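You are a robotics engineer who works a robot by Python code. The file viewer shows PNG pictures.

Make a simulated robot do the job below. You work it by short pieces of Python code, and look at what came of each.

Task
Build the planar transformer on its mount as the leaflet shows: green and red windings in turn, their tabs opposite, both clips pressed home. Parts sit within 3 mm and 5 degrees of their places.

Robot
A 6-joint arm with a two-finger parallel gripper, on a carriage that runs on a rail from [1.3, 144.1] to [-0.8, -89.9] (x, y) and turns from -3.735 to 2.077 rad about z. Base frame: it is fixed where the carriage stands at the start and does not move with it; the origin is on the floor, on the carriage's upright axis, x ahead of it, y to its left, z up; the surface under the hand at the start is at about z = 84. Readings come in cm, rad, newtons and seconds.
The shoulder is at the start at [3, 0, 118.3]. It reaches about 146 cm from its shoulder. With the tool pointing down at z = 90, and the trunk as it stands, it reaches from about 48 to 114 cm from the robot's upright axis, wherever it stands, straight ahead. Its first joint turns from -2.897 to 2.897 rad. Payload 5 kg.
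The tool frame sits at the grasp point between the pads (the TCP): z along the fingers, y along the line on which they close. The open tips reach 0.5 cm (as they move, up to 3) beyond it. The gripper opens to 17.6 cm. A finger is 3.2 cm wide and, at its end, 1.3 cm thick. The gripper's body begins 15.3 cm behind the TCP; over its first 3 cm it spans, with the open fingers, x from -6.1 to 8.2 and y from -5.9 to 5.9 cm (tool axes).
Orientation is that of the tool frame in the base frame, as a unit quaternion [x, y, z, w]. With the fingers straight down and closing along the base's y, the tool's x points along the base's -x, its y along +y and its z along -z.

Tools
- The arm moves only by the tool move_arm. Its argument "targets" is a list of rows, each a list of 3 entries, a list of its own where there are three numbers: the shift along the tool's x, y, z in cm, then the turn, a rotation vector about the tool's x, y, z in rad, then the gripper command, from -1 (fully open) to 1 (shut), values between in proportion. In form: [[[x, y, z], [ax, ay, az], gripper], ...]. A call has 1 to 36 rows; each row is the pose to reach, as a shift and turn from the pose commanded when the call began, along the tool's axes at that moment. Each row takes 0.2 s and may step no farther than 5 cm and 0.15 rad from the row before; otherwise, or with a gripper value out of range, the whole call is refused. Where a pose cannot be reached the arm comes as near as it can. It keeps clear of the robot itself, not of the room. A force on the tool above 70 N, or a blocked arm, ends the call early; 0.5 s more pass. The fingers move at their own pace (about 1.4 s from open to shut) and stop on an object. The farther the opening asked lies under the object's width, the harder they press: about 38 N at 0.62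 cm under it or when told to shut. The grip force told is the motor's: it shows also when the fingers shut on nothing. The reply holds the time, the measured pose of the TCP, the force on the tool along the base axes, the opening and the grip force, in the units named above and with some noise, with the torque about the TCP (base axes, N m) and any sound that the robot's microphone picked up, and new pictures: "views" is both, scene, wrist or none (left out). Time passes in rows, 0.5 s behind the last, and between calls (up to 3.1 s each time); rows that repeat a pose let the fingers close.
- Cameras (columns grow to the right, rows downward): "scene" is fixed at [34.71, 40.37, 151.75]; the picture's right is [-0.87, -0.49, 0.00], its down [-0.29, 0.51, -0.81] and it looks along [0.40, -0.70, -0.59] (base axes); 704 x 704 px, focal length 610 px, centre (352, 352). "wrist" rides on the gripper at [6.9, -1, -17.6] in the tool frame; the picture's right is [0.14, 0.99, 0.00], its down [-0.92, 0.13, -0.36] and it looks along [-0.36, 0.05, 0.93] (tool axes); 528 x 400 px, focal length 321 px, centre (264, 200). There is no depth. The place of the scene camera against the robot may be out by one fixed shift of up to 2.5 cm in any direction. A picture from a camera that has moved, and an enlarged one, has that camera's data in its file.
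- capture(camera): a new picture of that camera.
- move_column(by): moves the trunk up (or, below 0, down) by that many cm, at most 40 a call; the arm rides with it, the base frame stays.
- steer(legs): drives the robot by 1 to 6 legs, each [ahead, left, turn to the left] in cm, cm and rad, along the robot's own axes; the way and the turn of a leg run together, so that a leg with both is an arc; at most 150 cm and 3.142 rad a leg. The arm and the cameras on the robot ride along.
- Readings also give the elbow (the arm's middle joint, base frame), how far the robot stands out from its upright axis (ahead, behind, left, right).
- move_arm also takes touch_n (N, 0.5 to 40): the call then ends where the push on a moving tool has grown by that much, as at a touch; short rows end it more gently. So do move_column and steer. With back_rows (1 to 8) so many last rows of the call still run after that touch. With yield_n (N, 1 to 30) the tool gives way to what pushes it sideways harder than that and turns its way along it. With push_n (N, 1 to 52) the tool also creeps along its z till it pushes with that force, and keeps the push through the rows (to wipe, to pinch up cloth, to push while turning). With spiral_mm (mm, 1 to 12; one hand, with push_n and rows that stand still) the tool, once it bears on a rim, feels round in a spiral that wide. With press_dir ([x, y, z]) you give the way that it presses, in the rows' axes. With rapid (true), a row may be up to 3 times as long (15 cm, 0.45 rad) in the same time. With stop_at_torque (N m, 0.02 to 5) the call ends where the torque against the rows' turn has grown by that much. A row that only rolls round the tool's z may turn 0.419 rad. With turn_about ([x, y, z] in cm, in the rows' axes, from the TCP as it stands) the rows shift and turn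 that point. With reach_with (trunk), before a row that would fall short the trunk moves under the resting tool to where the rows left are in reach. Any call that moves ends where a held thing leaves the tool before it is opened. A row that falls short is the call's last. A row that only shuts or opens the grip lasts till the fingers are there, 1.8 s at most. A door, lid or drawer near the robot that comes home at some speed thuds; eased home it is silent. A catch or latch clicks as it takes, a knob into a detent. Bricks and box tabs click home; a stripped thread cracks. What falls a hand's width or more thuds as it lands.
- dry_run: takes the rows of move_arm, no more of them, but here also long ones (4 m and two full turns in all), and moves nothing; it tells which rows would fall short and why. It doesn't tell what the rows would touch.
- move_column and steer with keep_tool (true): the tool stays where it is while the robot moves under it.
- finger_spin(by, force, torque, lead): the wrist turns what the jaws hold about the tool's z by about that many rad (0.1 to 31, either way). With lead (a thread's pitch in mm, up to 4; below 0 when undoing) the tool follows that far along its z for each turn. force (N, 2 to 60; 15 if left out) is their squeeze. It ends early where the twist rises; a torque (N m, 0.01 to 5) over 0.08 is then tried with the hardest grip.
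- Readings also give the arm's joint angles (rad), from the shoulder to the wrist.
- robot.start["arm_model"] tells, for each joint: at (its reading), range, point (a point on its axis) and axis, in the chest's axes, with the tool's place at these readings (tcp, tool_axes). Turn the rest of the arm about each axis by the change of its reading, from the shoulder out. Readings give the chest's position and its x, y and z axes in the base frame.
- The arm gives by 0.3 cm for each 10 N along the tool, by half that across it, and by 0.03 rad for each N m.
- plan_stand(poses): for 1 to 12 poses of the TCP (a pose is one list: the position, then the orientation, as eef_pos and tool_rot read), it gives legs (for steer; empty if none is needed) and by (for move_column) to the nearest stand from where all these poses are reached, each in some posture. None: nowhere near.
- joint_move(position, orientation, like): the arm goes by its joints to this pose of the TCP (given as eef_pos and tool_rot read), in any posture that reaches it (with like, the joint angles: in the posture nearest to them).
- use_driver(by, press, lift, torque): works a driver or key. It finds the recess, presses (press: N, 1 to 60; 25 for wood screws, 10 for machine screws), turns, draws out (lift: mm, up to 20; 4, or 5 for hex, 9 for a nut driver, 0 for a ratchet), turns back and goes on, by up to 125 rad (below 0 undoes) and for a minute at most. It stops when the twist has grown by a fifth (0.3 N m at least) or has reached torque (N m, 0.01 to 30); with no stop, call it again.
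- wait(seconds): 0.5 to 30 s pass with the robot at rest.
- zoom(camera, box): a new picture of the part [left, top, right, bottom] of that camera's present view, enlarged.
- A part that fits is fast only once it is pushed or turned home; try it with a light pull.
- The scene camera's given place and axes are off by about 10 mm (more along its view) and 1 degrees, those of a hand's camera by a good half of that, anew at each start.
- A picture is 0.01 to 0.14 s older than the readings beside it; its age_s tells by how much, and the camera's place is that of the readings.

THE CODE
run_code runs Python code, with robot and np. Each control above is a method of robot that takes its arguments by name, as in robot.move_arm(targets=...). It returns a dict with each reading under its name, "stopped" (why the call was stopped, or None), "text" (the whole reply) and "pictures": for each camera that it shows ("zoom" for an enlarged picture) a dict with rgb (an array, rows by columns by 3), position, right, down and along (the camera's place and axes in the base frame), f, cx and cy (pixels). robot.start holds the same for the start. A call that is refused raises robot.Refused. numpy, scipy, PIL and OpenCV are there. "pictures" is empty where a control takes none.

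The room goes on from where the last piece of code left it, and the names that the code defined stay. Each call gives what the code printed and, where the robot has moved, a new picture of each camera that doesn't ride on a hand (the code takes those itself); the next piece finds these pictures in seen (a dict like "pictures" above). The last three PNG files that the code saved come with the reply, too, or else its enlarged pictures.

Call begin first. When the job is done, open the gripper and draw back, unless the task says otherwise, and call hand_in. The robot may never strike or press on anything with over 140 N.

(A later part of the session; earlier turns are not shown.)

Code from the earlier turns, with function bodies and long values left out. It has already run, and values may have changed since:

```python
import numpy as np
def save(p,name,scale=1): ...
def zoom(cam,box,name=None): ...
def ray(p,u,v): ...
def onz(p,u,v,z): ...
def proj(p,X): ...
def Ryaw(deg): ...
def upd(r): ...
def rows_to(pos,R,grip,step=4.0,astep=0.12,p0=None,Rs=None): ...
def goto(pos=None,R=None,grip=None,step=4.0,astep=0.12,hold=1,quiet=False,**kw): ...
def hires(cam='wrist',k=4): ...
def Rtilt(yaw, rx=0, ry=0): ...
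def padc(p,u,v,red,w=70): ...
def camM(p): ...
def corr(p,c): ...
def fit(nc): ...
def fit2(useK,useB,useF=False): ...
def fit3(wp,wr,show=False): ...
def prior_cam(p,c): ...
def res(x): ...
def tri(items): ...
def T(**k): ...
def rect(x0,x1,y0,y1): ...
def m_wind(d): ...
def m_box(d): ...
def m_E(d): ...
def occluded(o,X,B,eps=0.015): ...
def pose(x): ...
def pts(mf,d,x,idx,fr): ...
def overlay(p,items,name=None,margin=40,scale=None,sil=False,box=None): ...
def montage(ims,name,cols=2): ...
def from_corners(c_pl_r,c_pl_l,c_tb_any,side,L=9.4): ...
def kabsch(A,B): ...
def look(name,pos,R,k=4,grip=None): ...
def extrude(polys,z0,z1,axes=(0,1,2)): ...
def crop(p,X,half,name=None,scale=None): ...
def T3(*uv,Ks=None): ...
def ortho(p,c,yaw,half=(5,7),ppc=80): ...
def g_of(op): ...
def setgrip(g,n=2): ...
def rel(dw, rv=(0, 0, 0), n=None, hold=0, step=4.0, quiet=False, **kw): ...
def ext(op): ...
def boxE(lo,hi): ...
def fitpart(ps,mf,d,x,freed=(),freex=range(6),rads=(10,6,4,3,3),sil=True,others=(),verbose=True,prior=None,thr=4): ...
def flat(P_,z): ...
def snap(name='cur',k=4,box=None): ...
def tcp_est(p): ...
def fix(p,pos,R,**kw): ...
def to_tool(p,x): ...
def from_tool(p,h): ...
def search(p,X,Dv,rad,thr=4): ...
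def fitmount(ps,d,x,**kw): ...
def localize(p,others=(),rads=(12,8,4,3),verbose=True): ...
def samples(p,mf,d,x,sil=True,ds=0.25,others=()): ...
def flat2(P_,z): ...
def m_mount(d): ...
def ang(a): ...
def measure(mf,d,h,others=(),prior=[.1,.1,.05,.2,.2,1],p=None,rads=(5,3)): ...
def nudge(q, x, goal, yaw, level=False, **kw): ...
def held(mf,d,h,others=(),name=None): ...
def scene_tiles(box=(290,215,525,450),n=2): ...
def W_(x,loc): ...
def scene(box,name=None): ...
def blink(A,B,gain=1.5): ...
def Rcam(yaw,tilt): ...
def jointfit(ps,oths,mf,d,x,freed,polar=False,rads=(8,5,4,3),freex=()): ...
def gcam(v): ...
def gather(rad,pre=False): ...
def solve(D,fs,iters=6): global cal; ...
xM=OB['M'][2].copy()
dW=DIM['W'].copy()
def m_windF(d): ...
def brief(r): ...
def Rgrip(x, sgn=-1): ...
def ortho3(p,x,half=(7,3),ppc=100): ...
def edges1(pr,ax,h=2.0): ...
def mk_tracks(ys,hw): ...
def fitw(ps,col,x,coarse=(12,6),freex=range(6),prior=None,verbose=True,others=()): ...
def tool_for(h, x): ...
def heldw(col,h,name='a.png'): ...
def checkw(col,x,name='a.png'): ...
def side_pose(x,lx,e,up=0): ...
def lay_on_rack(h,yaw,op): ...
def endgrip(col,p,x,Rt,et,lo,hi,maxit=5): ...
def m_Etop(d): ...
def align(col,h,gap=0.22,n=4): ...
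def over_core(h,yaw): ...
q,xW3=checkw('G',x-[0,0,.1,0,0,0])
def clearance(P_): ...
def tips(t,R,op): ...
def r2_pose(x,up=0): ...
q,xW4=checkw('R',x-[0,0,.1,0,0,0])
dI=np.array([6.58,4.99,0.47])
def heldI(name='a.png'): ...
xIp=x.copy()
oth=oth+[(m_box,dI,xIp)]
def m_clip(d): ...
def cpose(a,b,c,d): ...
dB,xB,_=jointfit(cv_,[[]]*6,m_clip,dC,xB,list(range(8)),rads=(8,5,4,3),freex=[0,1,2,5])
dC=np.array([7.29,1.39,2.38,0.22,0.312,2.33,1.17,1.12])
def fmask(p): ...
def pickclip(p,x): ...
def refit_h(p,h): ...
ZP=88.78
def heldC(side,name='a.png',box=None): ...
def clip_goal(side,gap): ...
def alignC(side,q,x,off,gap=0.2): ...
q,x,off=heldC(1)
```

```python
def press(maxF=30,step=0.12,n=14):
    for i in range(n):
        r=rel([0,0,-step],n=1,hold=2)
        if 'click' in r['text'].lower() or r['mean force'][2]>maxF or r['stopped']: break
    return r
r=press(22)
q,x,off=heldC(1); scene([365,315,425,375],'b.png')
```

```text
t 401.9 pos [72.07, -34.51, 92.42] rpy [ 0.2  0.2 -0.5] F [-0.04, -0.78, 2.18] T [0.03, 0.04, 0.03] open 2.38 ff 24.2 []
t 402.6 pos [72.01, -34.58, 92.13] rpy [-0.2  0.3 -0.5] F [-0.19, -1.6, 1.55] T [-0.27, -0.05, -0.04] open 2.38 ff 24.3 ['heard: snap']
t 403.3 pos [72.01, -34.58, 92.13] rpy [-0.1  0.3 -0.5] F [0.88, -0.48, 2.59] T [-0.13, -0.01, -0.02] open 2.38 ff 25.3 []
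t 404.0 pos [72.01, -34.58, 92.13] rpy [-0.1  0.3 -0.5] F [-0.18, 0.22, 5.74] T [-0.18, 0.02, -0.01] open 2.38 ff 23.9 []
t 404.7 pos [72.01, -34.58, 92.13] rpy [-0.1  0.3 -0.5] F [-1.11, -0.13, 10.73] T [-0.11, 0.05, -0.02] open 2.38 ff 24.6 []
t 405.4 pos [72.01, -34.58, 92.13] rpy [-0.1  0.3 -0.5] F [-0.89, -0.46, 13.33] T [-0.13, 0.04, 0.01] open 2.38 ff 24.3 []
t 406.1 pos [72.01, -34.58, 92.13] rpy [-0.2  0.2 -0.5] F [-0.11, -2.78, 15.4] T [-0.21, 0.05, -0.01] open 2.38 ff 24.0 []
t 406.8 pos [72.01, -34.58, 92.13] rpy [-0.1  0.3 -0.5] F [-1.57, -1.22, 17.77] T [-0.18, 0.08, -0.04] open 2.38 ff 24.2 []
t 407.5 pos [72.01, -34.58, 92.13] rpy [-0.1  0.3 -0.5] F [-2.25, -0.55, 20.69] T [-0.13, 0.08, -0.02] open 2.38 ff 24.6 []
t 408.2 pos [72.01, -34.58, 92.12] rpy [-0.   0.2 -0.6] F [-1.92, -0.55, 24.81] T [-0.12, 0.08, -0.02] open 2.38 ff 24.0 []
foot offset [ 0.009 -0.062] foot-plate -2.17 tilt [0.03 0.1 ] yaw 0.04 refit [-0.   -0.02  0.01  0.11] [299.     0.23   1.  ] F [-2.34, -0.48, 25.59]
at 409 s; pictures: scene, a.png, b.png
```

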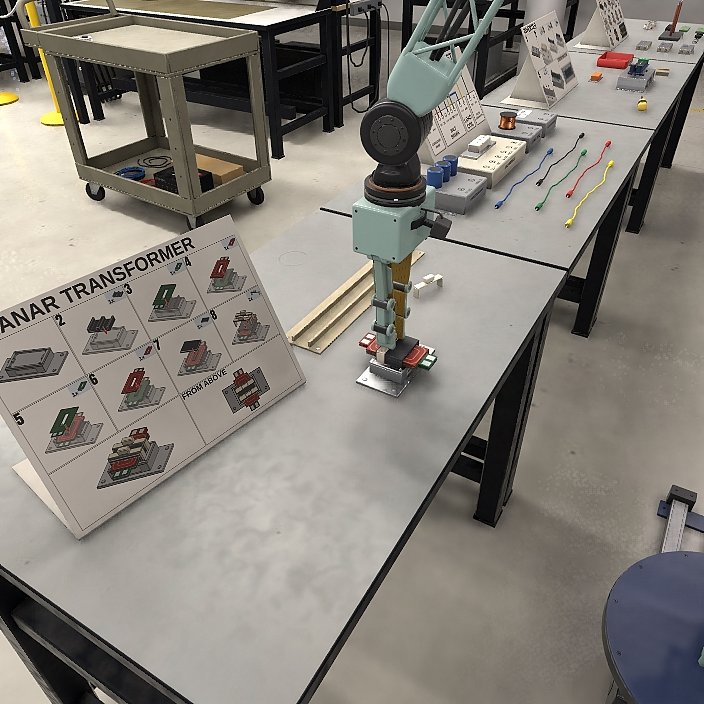

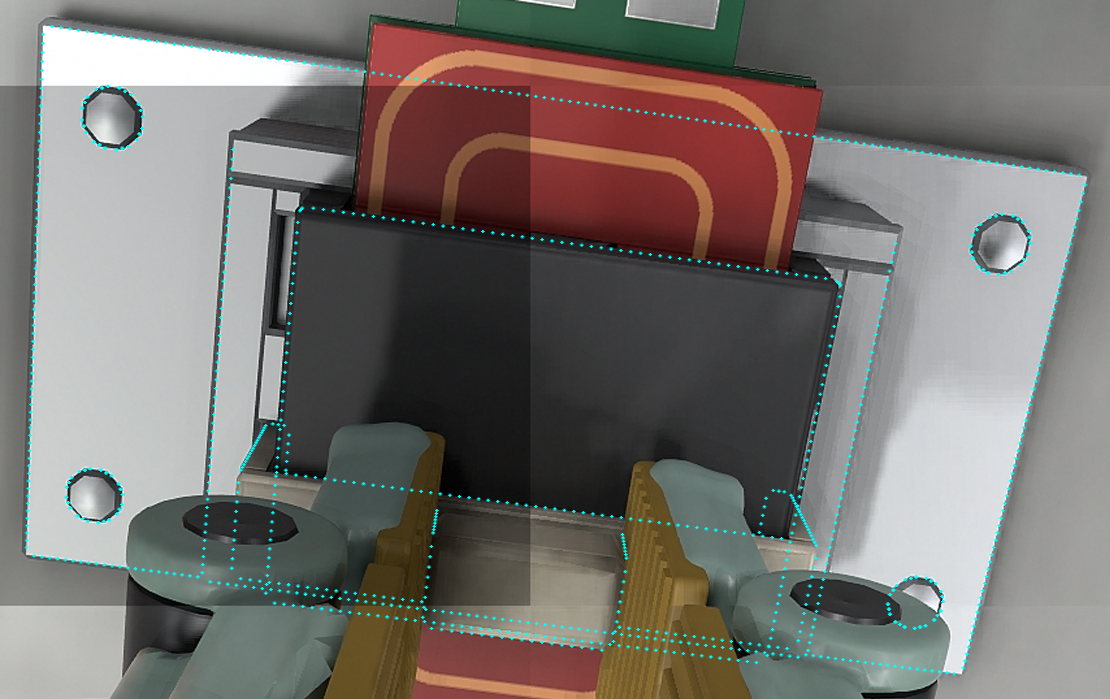

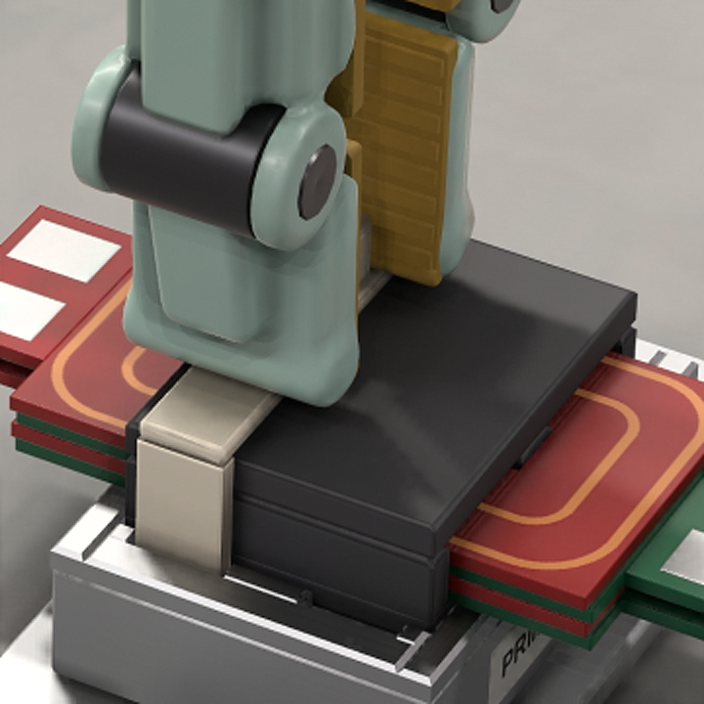

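```python
r=rel([0,0,0.7],n=4,hold=2)
for i in range(4):
    r=rel([0,0,0.08],n=1,hold=2)
    if r['mean force'][2]<-1.5: break
dz=r['mean force'][2]*0.03; rel([0,0,min(dz,0)],n=1,hold=2)
brief(setgrip(g_of(3.4),2)); rel([0,0,3],step=0.7,hold=1,quiet=True); setgrip(g_of(12),1)
p=snap(); g=clip_goal(1,-2.17); g[1]-=0.06; q=localize(p,others=oth+[(m_clip,dC,g)],rads=(8,6,4,3),verbose=False)
def m_cliptop(d):
    E,B=m_clip(d); return [e for e in E if min(e[0][2],e[1][2])>-0.3],B
_,xC1=fitpart([q],m_cliptop,dC,g,freex=[0,1,2,5],rads=(6,4,3),prior=[.2,.2,.05,1,1,1]); print(xC1-xM)
_,xp=fitpart([q],m_box,dI,xIp,freex=[0,1,5],rads=(6,4,3),others=[(m_clip,dC,xC1)]); print(xp-xM)
crop(q,[xM[0],xM[1],88],400,'a.png'); scene([365,320,425,380],'b.png')
```

```text
t 410.0 pos [72.01, -34.58, 92.12] rpy [-0.   0.2 -0.6] F [-0.55, -0.04, 5.24] T [-0.05, -0.01, 0.01] open 2.38 ff 24.8 []
t 410.7 pos [72.01, -34.59, 92.12] rpy [-0.   0.2 -0.6] F [-0.33, -0.43, 5.06] T [-0.08, 0.0, -0.04] open 2.38 ff 24.9 []
t 411.4 pos [72.01, -34.59, 92.12] rpy [-0.   0.2 -0.6] F [0.06, -0.71, 2.97] T [-0.03, -0.01, -0.02] open 2.38 ff 24.7 []
t 412.1 pos [72.01, -34.59, 92.13] rpy [-0.   0.2 -0.6] F [-0.02, -0.21, 0.09] T [-0.01, -0.01, 0.0] open 2.38 ff 24.0 []
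t 412.8 pos [72.01, -34.59, 92.13] rpy [-0.   0.2 -0.6] F [0.19, -0.34, -3.11] T [-0.06, -0.01, -0.05] open 2.38 ff 24.4 []
t 413.5 pos [72.01, -34.58, 92.13] rpy [-0.   0.2 -0.6] F [1.37, -1.9, -0.48] T [-0.14, -0.07, -0.02] open 2.38 ff 24.3 []
t 414.5 pos [72.0, -34.56, 92.16] rpy [-0.1  0.2 -0.6] F [0.4, -0.63, 0.57] T [-0.02, 0.02, -0.02] open 3.38 ff 0.1 []
 pose [ 72.106 -34.59   89.055   0.      0.     -0.469] n 70 med 0.09 in 0.96
[ 1.415 -0.029  2.078  0.     0.     0.101]
 pose [ 70.657 -34.526  88.76   -0.164   0.371  89.46 ] n 68 med 0.19 in 0.99
[-0.034  0.034  1.783 -0.164  0.371 90.029]
at 418 s; pictures: scene, a.png, b.png
```

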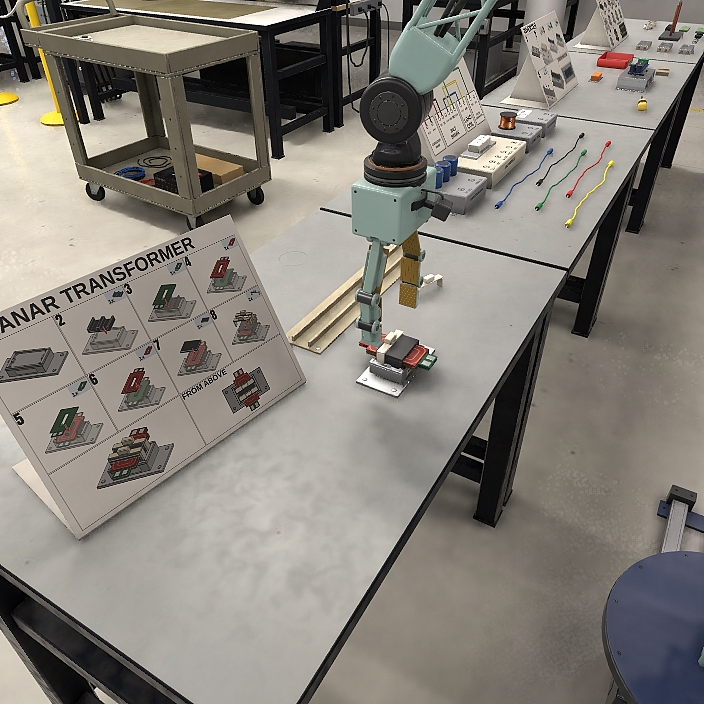

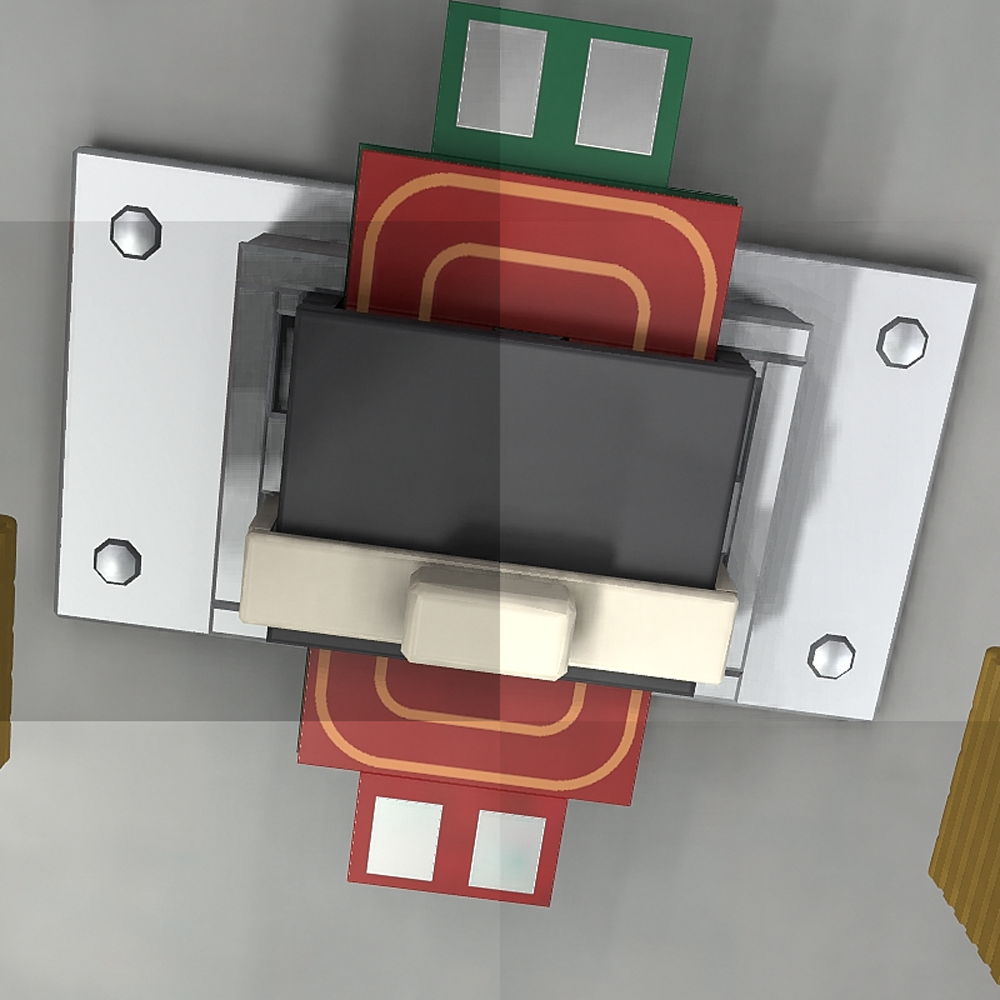

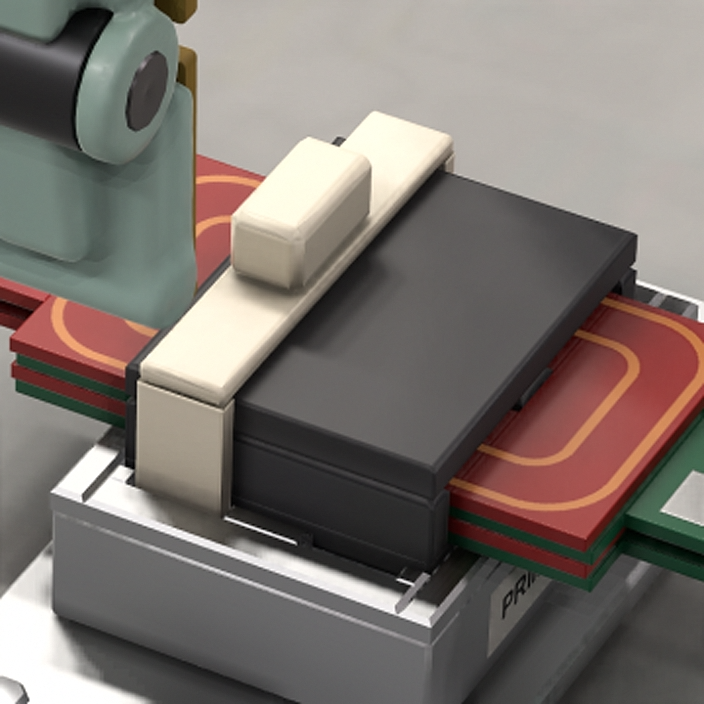

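```python
xIp=xp.copy(); oth=oth[:-1]+[(m_box,dI,xIp),(m_clip,dC,xC1)]
rel([0,0,2],quiet=True)
goto([xB[0],xB[1],96],Ryaw(xB[5]),grip=g_of(3.8),quiet=True)
goto([xB[0],xB[1],91.5],Ryaw(xB[5]),step=2,hold=1)
p=snap(); _,x=fitpart([p],m_clip,dC,xB,freex=[0,1,2,5],rads=(12,8,4,3),prior=[1,1,.07,1,1,3]); print(xB); overlay(p,[(m_clip,dC,x)],'a.png',margin=150,sil=True)
```

```text
t 421.2 pos [76.48, -59.93, 91.48] rpy [ -0.2   0.1 -19.7] F [0.1, 0.4, -0.4] T [-0.03, -0.03, 0.01] open 3.85 ff 0.0 []
 pose [ 76.307 -60.105  86.474   0.      0.    -19.926] n 63 med 0.47 in 0.81
[ 76.38  -60.039  86.464   0.      0.    -19.823]
at 422 s; pictures: scene, a.png
```

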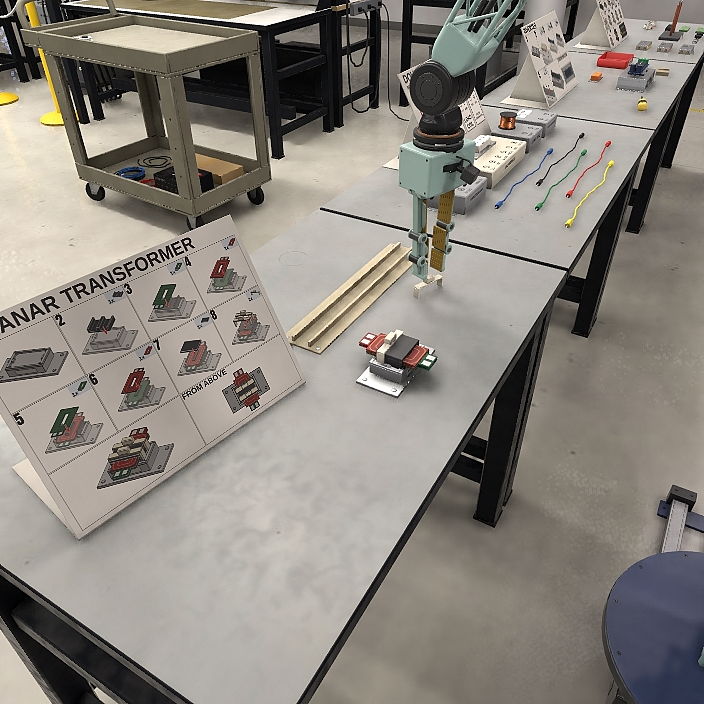

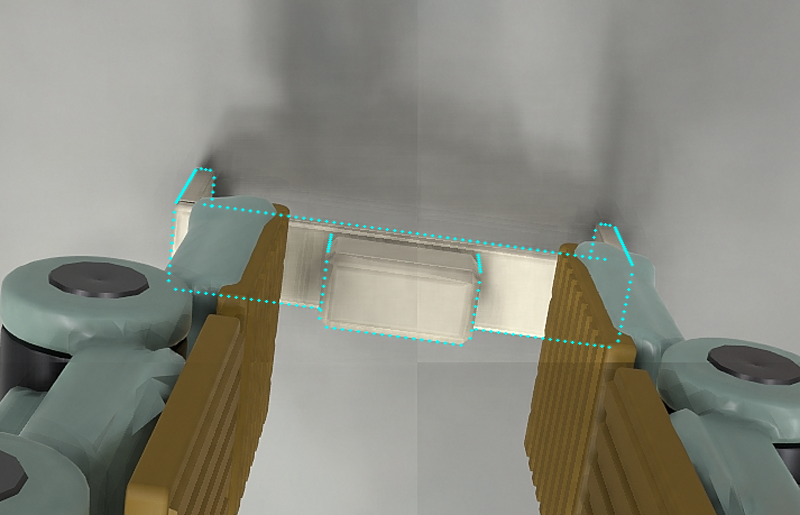

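```python
p,hC=pickclip(p,x); hC=refit_h(p,hC)
```

```text
t 422.9 pos [76.49, -60.2, 90.21] rpy [ -0.2   0.1 -20.3] F [-0.4, 0.3, -0.7] T [0.01, 0.02, 0.04] open 3.85 ff 0.0 []
 pose [ 76.388 -60.078  86.474   0.      0.    -19.871] n 57 med 0.44 in 0.79
in tool [-0.007  0.075  3.702]
t 427.5 pos [76.39, -59.98, 89.46] rpy [ -0.2   0.1 -20.3] F [-0.6, -0.1, 0.1] T [-0.01, 0.03, 0.01] open 3.04 ff 0.0 ['stopped in row 13: the force on the tool changed by as much as was asked; the commanded pose now lies on the r']
 pose [ 76.371 -60.104  86.482   0.      0.    -19.774] n 55 med 0.48 in 0.85
in tool [-0.025 -0.075  2.987] 2.9318972727460966
t 429.3 pos [76.39, -59.95, 89.48] rpy [ -0.5   0.  -20.3] F [0.2, 0.16, 1.61] T [-0.03, 0.04, 0.02] open 2.4 ff 24.5 []
t 430.4 pos [76.42, -59.93, 91.32] rpy [ -0.4   0.1 -20.1] F [0.5, -1.5, -1.1] T [0.06, 0.01, 0.0] open 2.4 ff 25.1 []
 pose [ 76.388 -60.01   88.288   0.546  -0.292 -19.879] n 48 med 0.23 in 1.0
in tool [-0.037  0.009  3.017] [ 0.852 -0.33   0.316]
 pose [ 76.396 -59.995  88.285  -0.001  -0.158 -20.041] n 48 med 0.32 in 1.0
in tool [-0.04   0.025  3.021] [ 0.304 -0.195  0.154]
at 431 s; pictures: scene, a.png
```

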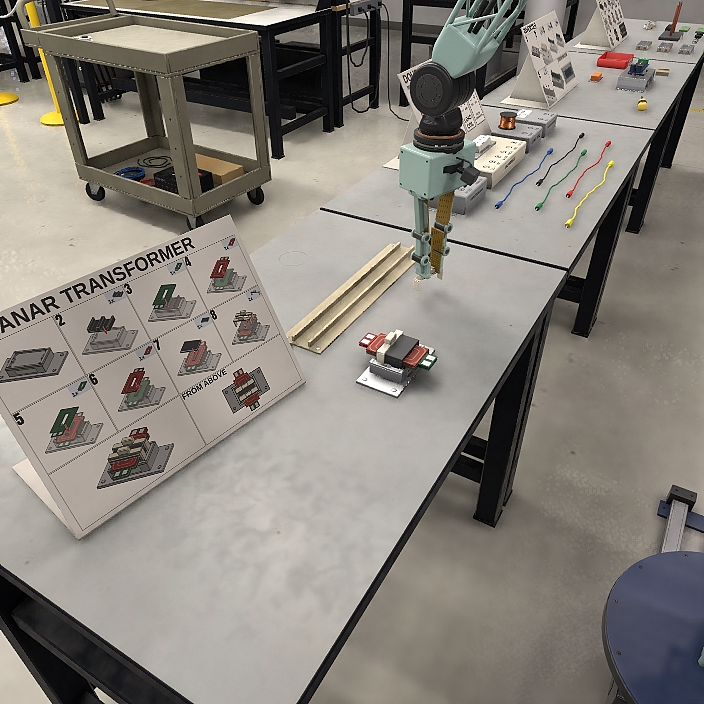

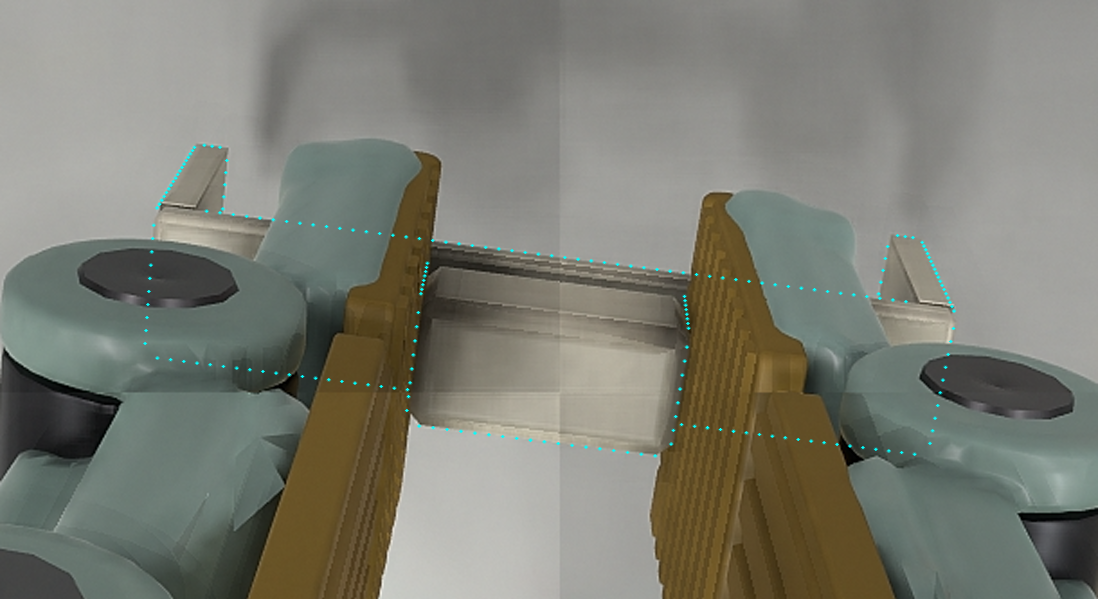

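```python
def clip_goal(side,gap): 
    g=W_(xM,[1.39*side,0.04,0]); return np.array([g[0],g[1],ZP+2.46+gap,0,0,xM[5]])
rel([0,0,6.5],step=1.5,quiet=True)
t_,R_=tool_for(hC,clip_goal(-1,0.7)); goto(t_+[0,0,2.5],R_,step=2.5,astep=0.08,quiet=True); goto(t_,R_,step=1,hold=1)
q,x,off=heldC(-1)
_,xp=fitpart([q],m_box,dI,xIp,freex=[0,1,5],rads=(6,4,3),others=[(m_clip,dC,x),(m_clip,dC,xC1)],prior=[.05,.05,1,1,1,.3]); print(xp-xIp)
q,x,off=alignC(-1,q,x,off,gap=0.25)
scene([365,315,425,375],'b.png')
```

```text
t 436.3 pos [69.53, -34.46, 95.02] rpy [-0.3 -0.2 -0.8] F [0.1, 0.5, 0.5] T [-0.03, -0.02, 0.01] open 2.4 ff 24.7 []
foot offset [ 0.259 -0.06 ] foot-plate 0.767 tilt [-0.1  -0.34] yaw 0.05 refit [-0.   -0.02  0.6   0.21] [190.     0.26   1.  ] F [0.11, -0.1, 0.12]
 pose [ 70.649 -34.525  88.76   -0.164   0.371  89.425] n 39 med 0.07 in 0.97
[-0.009  0.001  0.     0.     0.    -0.036]
foot offset [-0.007  0.037] foot-plate 0.178 tilt [0.3  0.02] yaw 0.06 refit [-0.   -0.01  0.47  0.21] [194.     0.22   1.  ] F [0.35, -0.2, -0.15]
foot offset [-0.006  0.037] foot-plate 0.182 tilt [0.3  0.02] yaw 0.05 refit [-0.   -0.02  0.51  0.21] [194.     0.24   1.  ] F [0.36, -0.17, -0.11]
commanded offset [-0.003  0.019]
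at 439 s; pictures: scene, a.png, b.png
```

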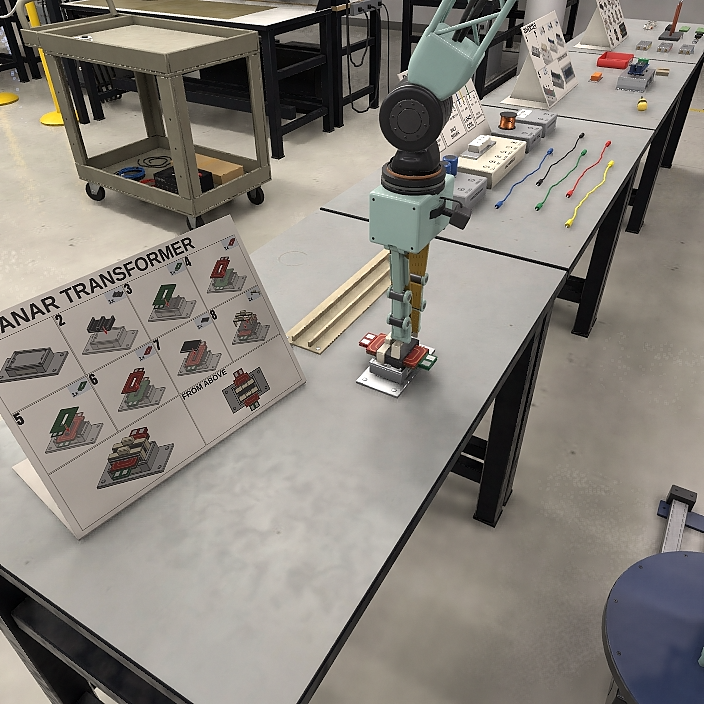

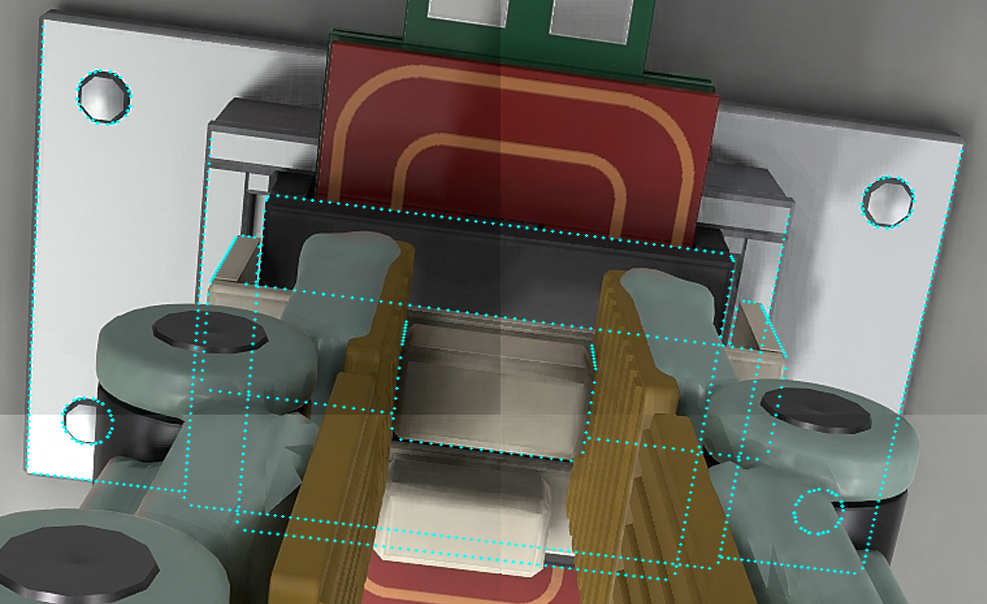

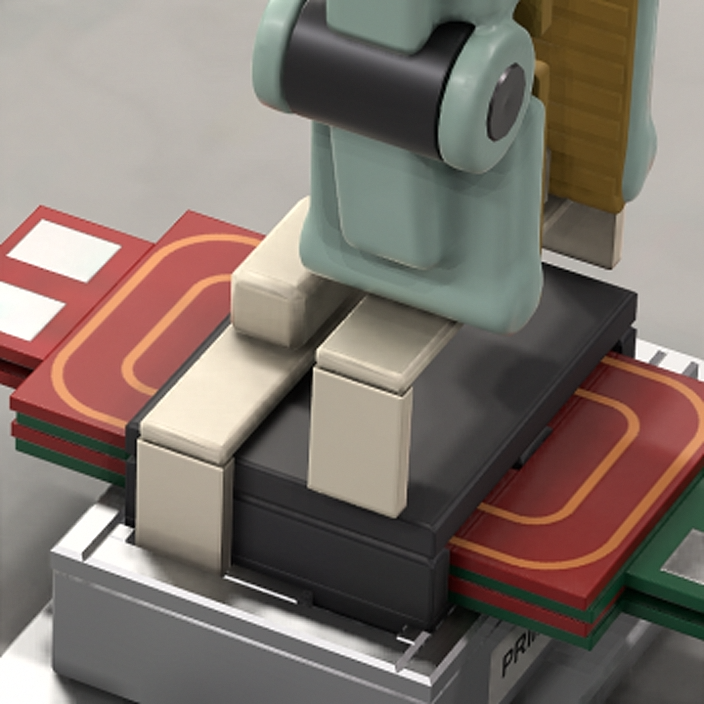

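```python
rel([0,-0.02,-1.4],n=18,hold=1,touch_n=2.5)
q,x,off=heldC(-1); scene([365,315,425,375],'b.png')
```

```text
t 443.1 pos [69.28, -34.57, 93.0] rpy [-0.   0.2 -0.7] F [0.3, -1.1, -0.6] T [-0.01, -0.04, -0.01] open 2.4 ff 24.5 []
foot offset [ 0.002 -0.008] foot-plate -1.202 tilt [0.31 0.04] yaw 0.05 refit [-0.01 -0.01  0.36  0.14] [202.     0.32   1.  ] F [-0.35, 0.03, 0.02]
at 444 s; pictures: scene, a.png, b.png
```

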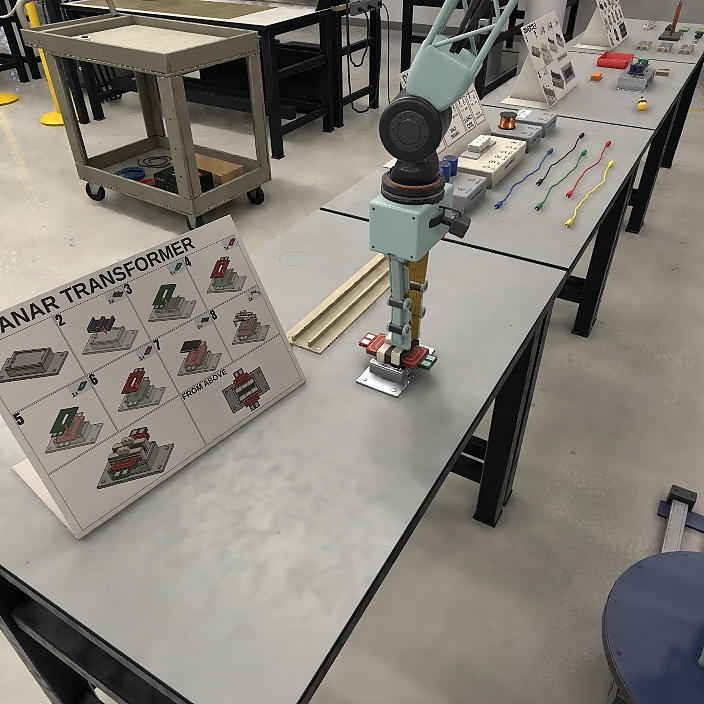

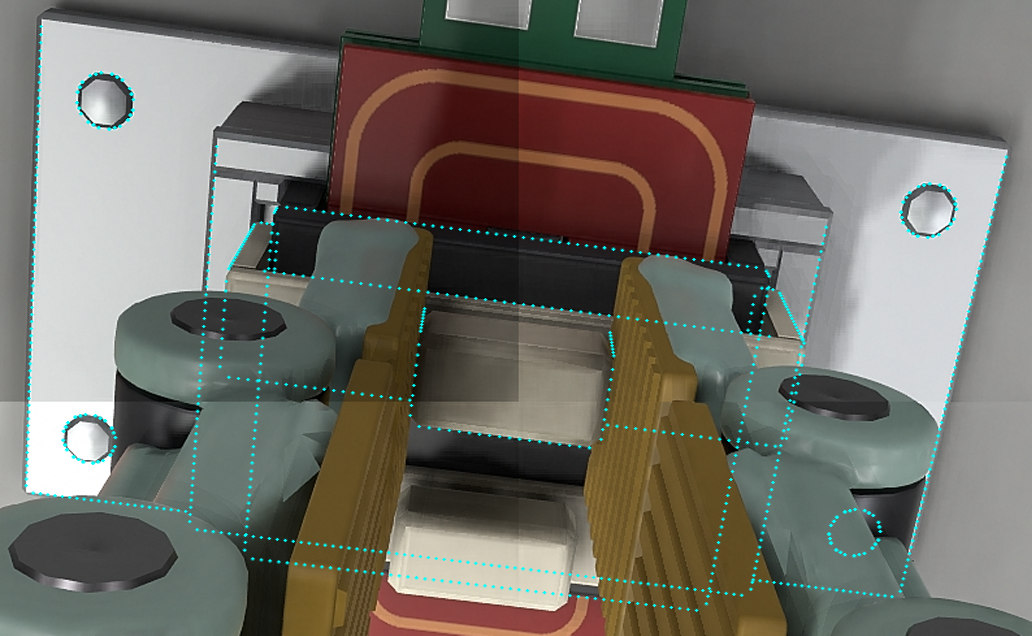

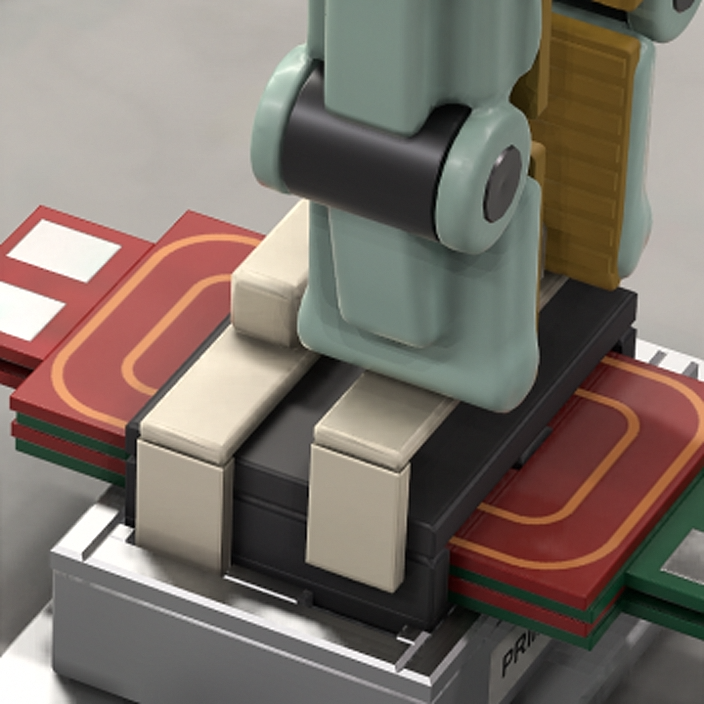

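```python
r=rel([0,0,-1.2],n=16,hold=1,touch_n=3); snapped='snap' in r['text']
q,x,off=heldC(-1)
if x[2]-clip_goal(-1,0)[2]<-1.88:
    for i in range(10):
        r=rel([0,0,-0.12],n=1,hold=2); snapped|='snap' in r['text']
        if (snapped and r['mean force'][2]>6) or r['mean force'][2]>22 or r['stopped']: break
    q,x,off=heldC(-1)
print('snapped',snapped); scene([365,315,425,375],'b.png')
```

```text
t 447.3 pos [69.2, -34.51, 92.13] rpy [-0.5  0.3 -0.7] F [0.0, 2.0, 0.7] T [0.12, 0.05, 0.04] open 2.4 ff 24.8 ['heard: snap', 'stopped in row 16: the force on the tool changed by as much as was asked; the commanded pose now lies on the r']
foot offset [-0.001 -0.048] foot-plate -2.149 tilt [0.03 0.05] yaw 0.09 refit [-0.01 -0.02  0.16  0.26] [213.     0.32   1.  ] F [1.81, 1.86, -0.41]
t 448.4 pos [69.19, -34.51, 92.13] rpy [-0.3  0.2 -0.7] F [2.26, 2.2, 2.34] T [0.0, -0.03, 0.02] open 2.4 ff 24.4 []
t 449.1 pos [69.19, -34.52, 92.13] rpy [-0.3  0.2 -0.7] F [0.83, 4.09, 7.15] T [-0.03, 0.0, 0.04] open 2.4 ff 24.9 []
foot offset [-0.003 -0.047] foot-plate -2.151 tilt [0.05 0.07] yaw 0.09 refit [-0.   -0.01  0.18  0.23] [213.     0.28   1.  ] F [0.17, 4.56, 7.65]
snapped True
at 450 s; pictures: scene, a.png, b.png
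```

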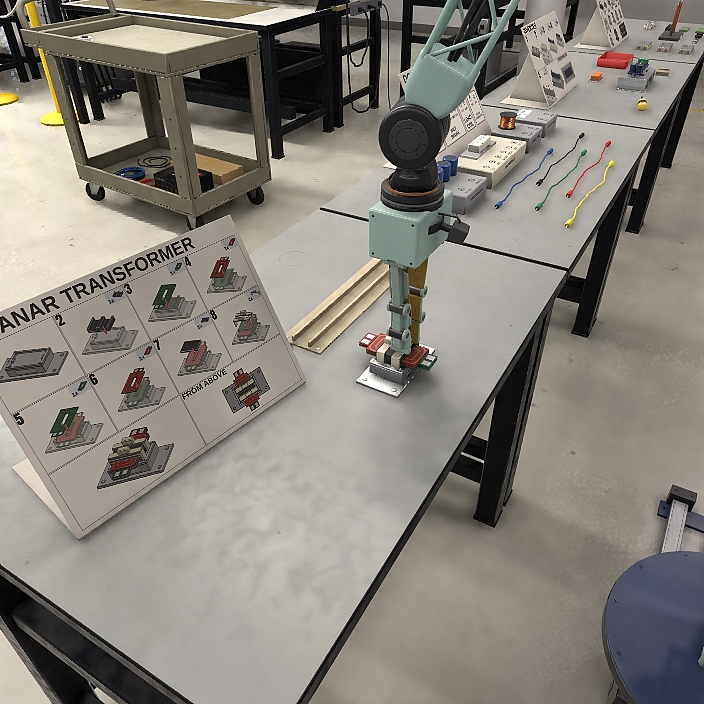

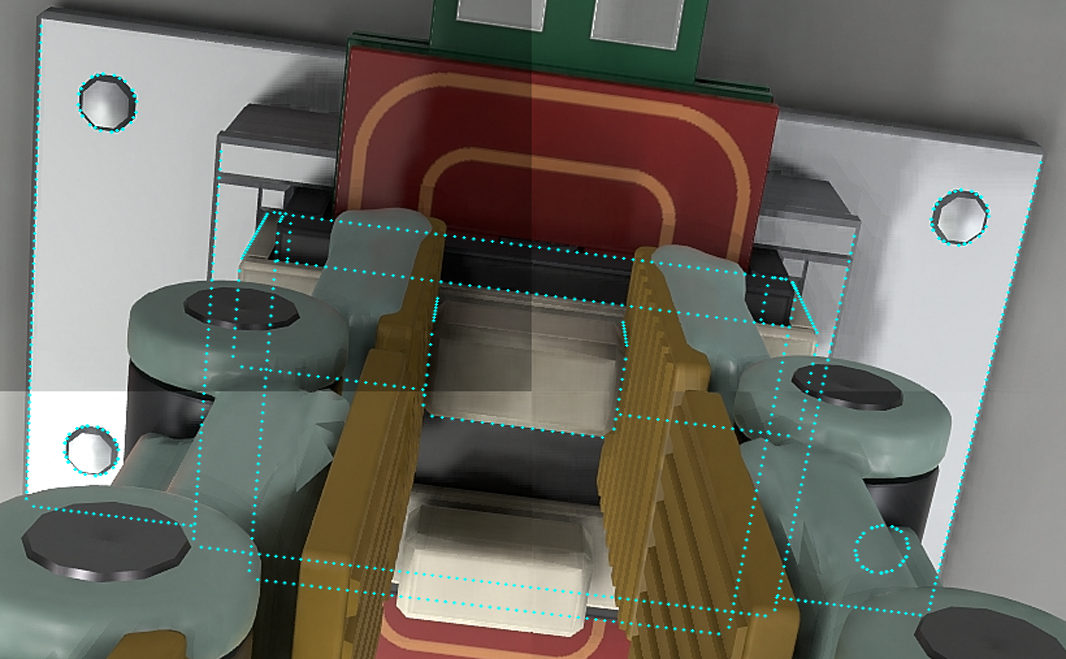

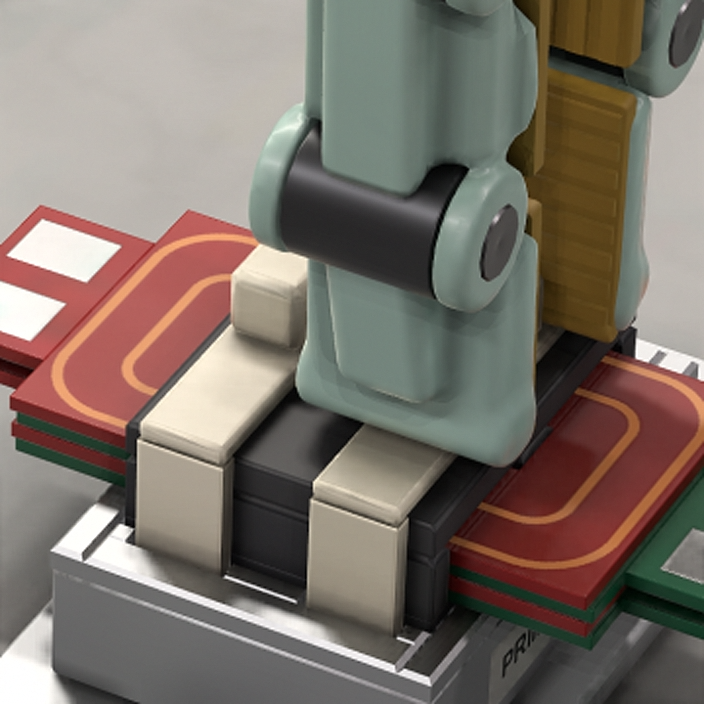

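```python
r=rel([0,0.04,0.2],n=2,hold=2)
for i in range(5):
    r=rel([0,0,0.07],n=1,hold=2)
    if r['mean force'][2]<-2: break
rel([0,0,min(r['mean force'][2]*0.03,0)],n=1,hold=2)
brief(setgrip(g_of(3.4),2)); rel([0,0,3.5],step=0.7,hold=1,quiet=True); setgrip(-1,1); rel([1.4,0,0],hold=1,quiet=True)
p=snap(); g=clip_goal(-1,-2.17); g[1]-=0.04; q=localize(p,others=oth+[(m_clip,dC,g)],rads=(8,6,4,3),verbose=False)
_,xC2=fitpart([q],m_cliptop,dC,g,freex=[0,1,2,5],rads=(6,4,3),prior=[.2,.2,.05,1,1,1],verbose=False); print('clip2',xC2-xM)
_,xC1b=fitpart([q],m_cliptop,dC,xC1,freex=[0,1,2,5],rads=(6,4,3),prior=[.2,.2,.05,1,1,1],verbose=False); print('clip1',xC1b-xM)
_,xp=fitpart([q],m_box,dI,xIp,freex=[0,1,5],rads=(6,4,3),others=[(m_clip,dC,xC1),(m_clip,dC,xC2)],verbose=False); print('plate',xp-xM)
ob=[(m_box,dI,xp),(m_clip,dC,xC1),(m_clip,dC,xC2)]
print('top red',fitw([q],'R',xW4,coarse=None,freex=[0,1,2,5],others=ob,verbose=False)-xM)
print('top green',fitw([q],'G',xW3,coarse=None,freex=[0,1,5],others=ob+[(m_wind,dW,xW4)],verbose=False)-xM)
crop(q,[xM[0],xM[1],88],420,'a.png')
goto([64,-45,108],Ryaw(0),hold=2)
scene([352,312,444,404],'b.png')
```

```text
t 450.5 pos [69.19, -34.52, 92.13] rpy [-0.3  0.2 -0.7] F [2.69, 2.84, -0.12] T [-0.02, -0.04, 0.02] open 2.4 ff 25.0 []
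t 451.2 pos [69.19, -34.51, 92.13] rpy [-0.3  0.2 -0.7] F [2.61, 2.12, -0.24] T [0.0, -0.03, 0.02] open 2.4 ff 24.0 []
t 451.9 pos [69.2, -34.51, 92.13] rpy [-0.3  0.3 -0.7] F [0.48, 0.68, -3.3] T [-0.05, -0.03, 0.0] open 2.4 ff 24.6 []
t 452.6 pos [69.2, -34.51, 92.13] rpy [-0.3  0.3 -0.7] F [-0.22, -0.14, -0.22] T [-0.01, 0.01, 0.0] open 2.4 ff 24.9 []
t 453.6 pos [69.2, -34.52, 92.16] rpy [-0.3  0.3 -0.7] F [-0.12, -0.79, 0.32] T [0.0, 0.02, 0.01] open 3.43 ff 0.0 []
clip2 [-1.387 -0.008  2.087  0.     0.     0.127]
clip1 [ 1.418 -0.031  2.071  0.     0.     0.096]
plate [-0.037  0.016  1.783 -0.164  0.371 90.023]
top red [-0.001  0.074  1.136 -0.225  0.353 -0.254]
top green [ -0.081   0.011   0.791  -0.474  -0.178 180.022]
t 459.8 pos [63.83, -44.86, 107.93] rpy [ 0.2  0.1 -0.1] F [-0.82, -0.85, 0.94] T [0.0, 0.02, 0.02] open 17.55 ff 0.0 []
at 460 s; pictures: scene, a.png, b.png
```

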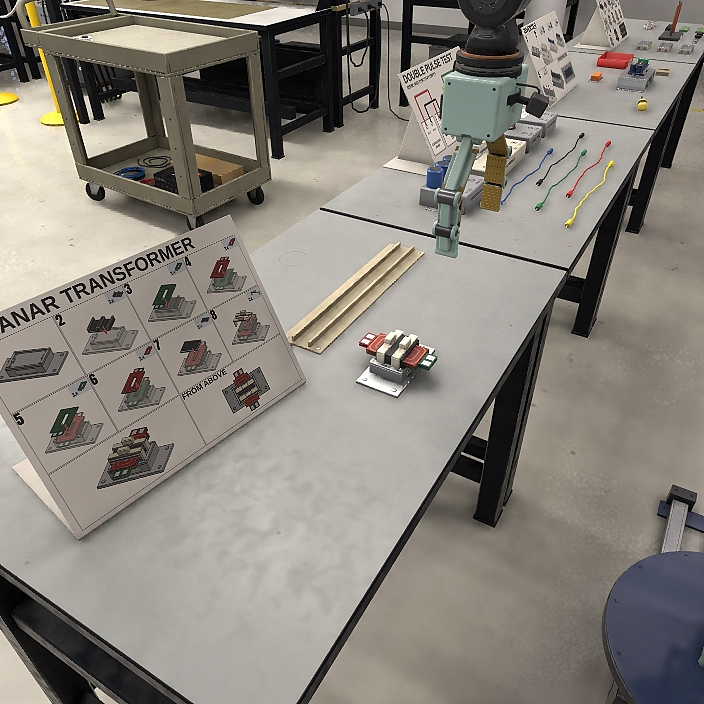

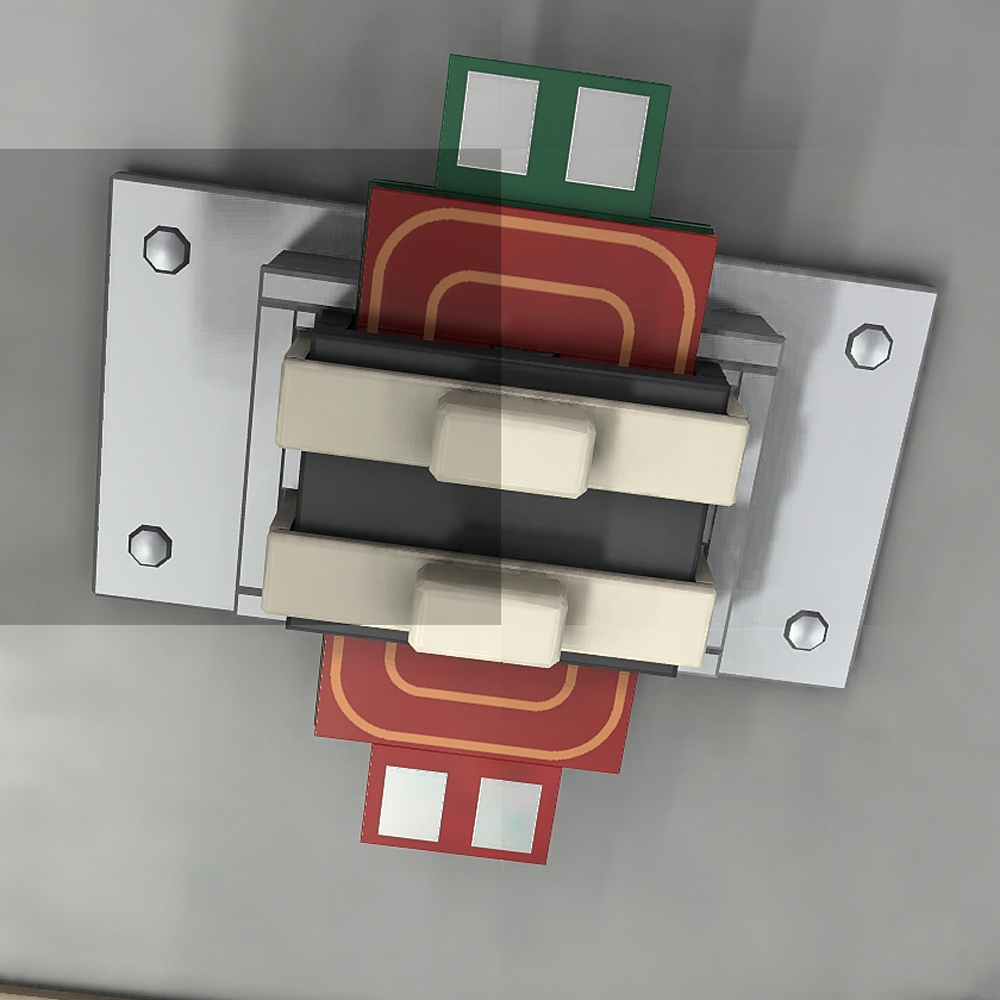

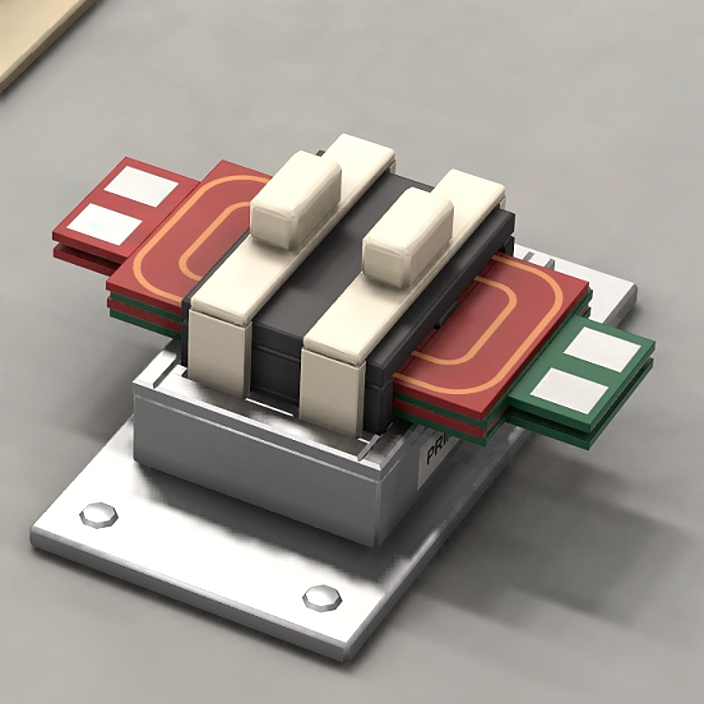

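Request:
hand_in()

```text
Handed in.
```

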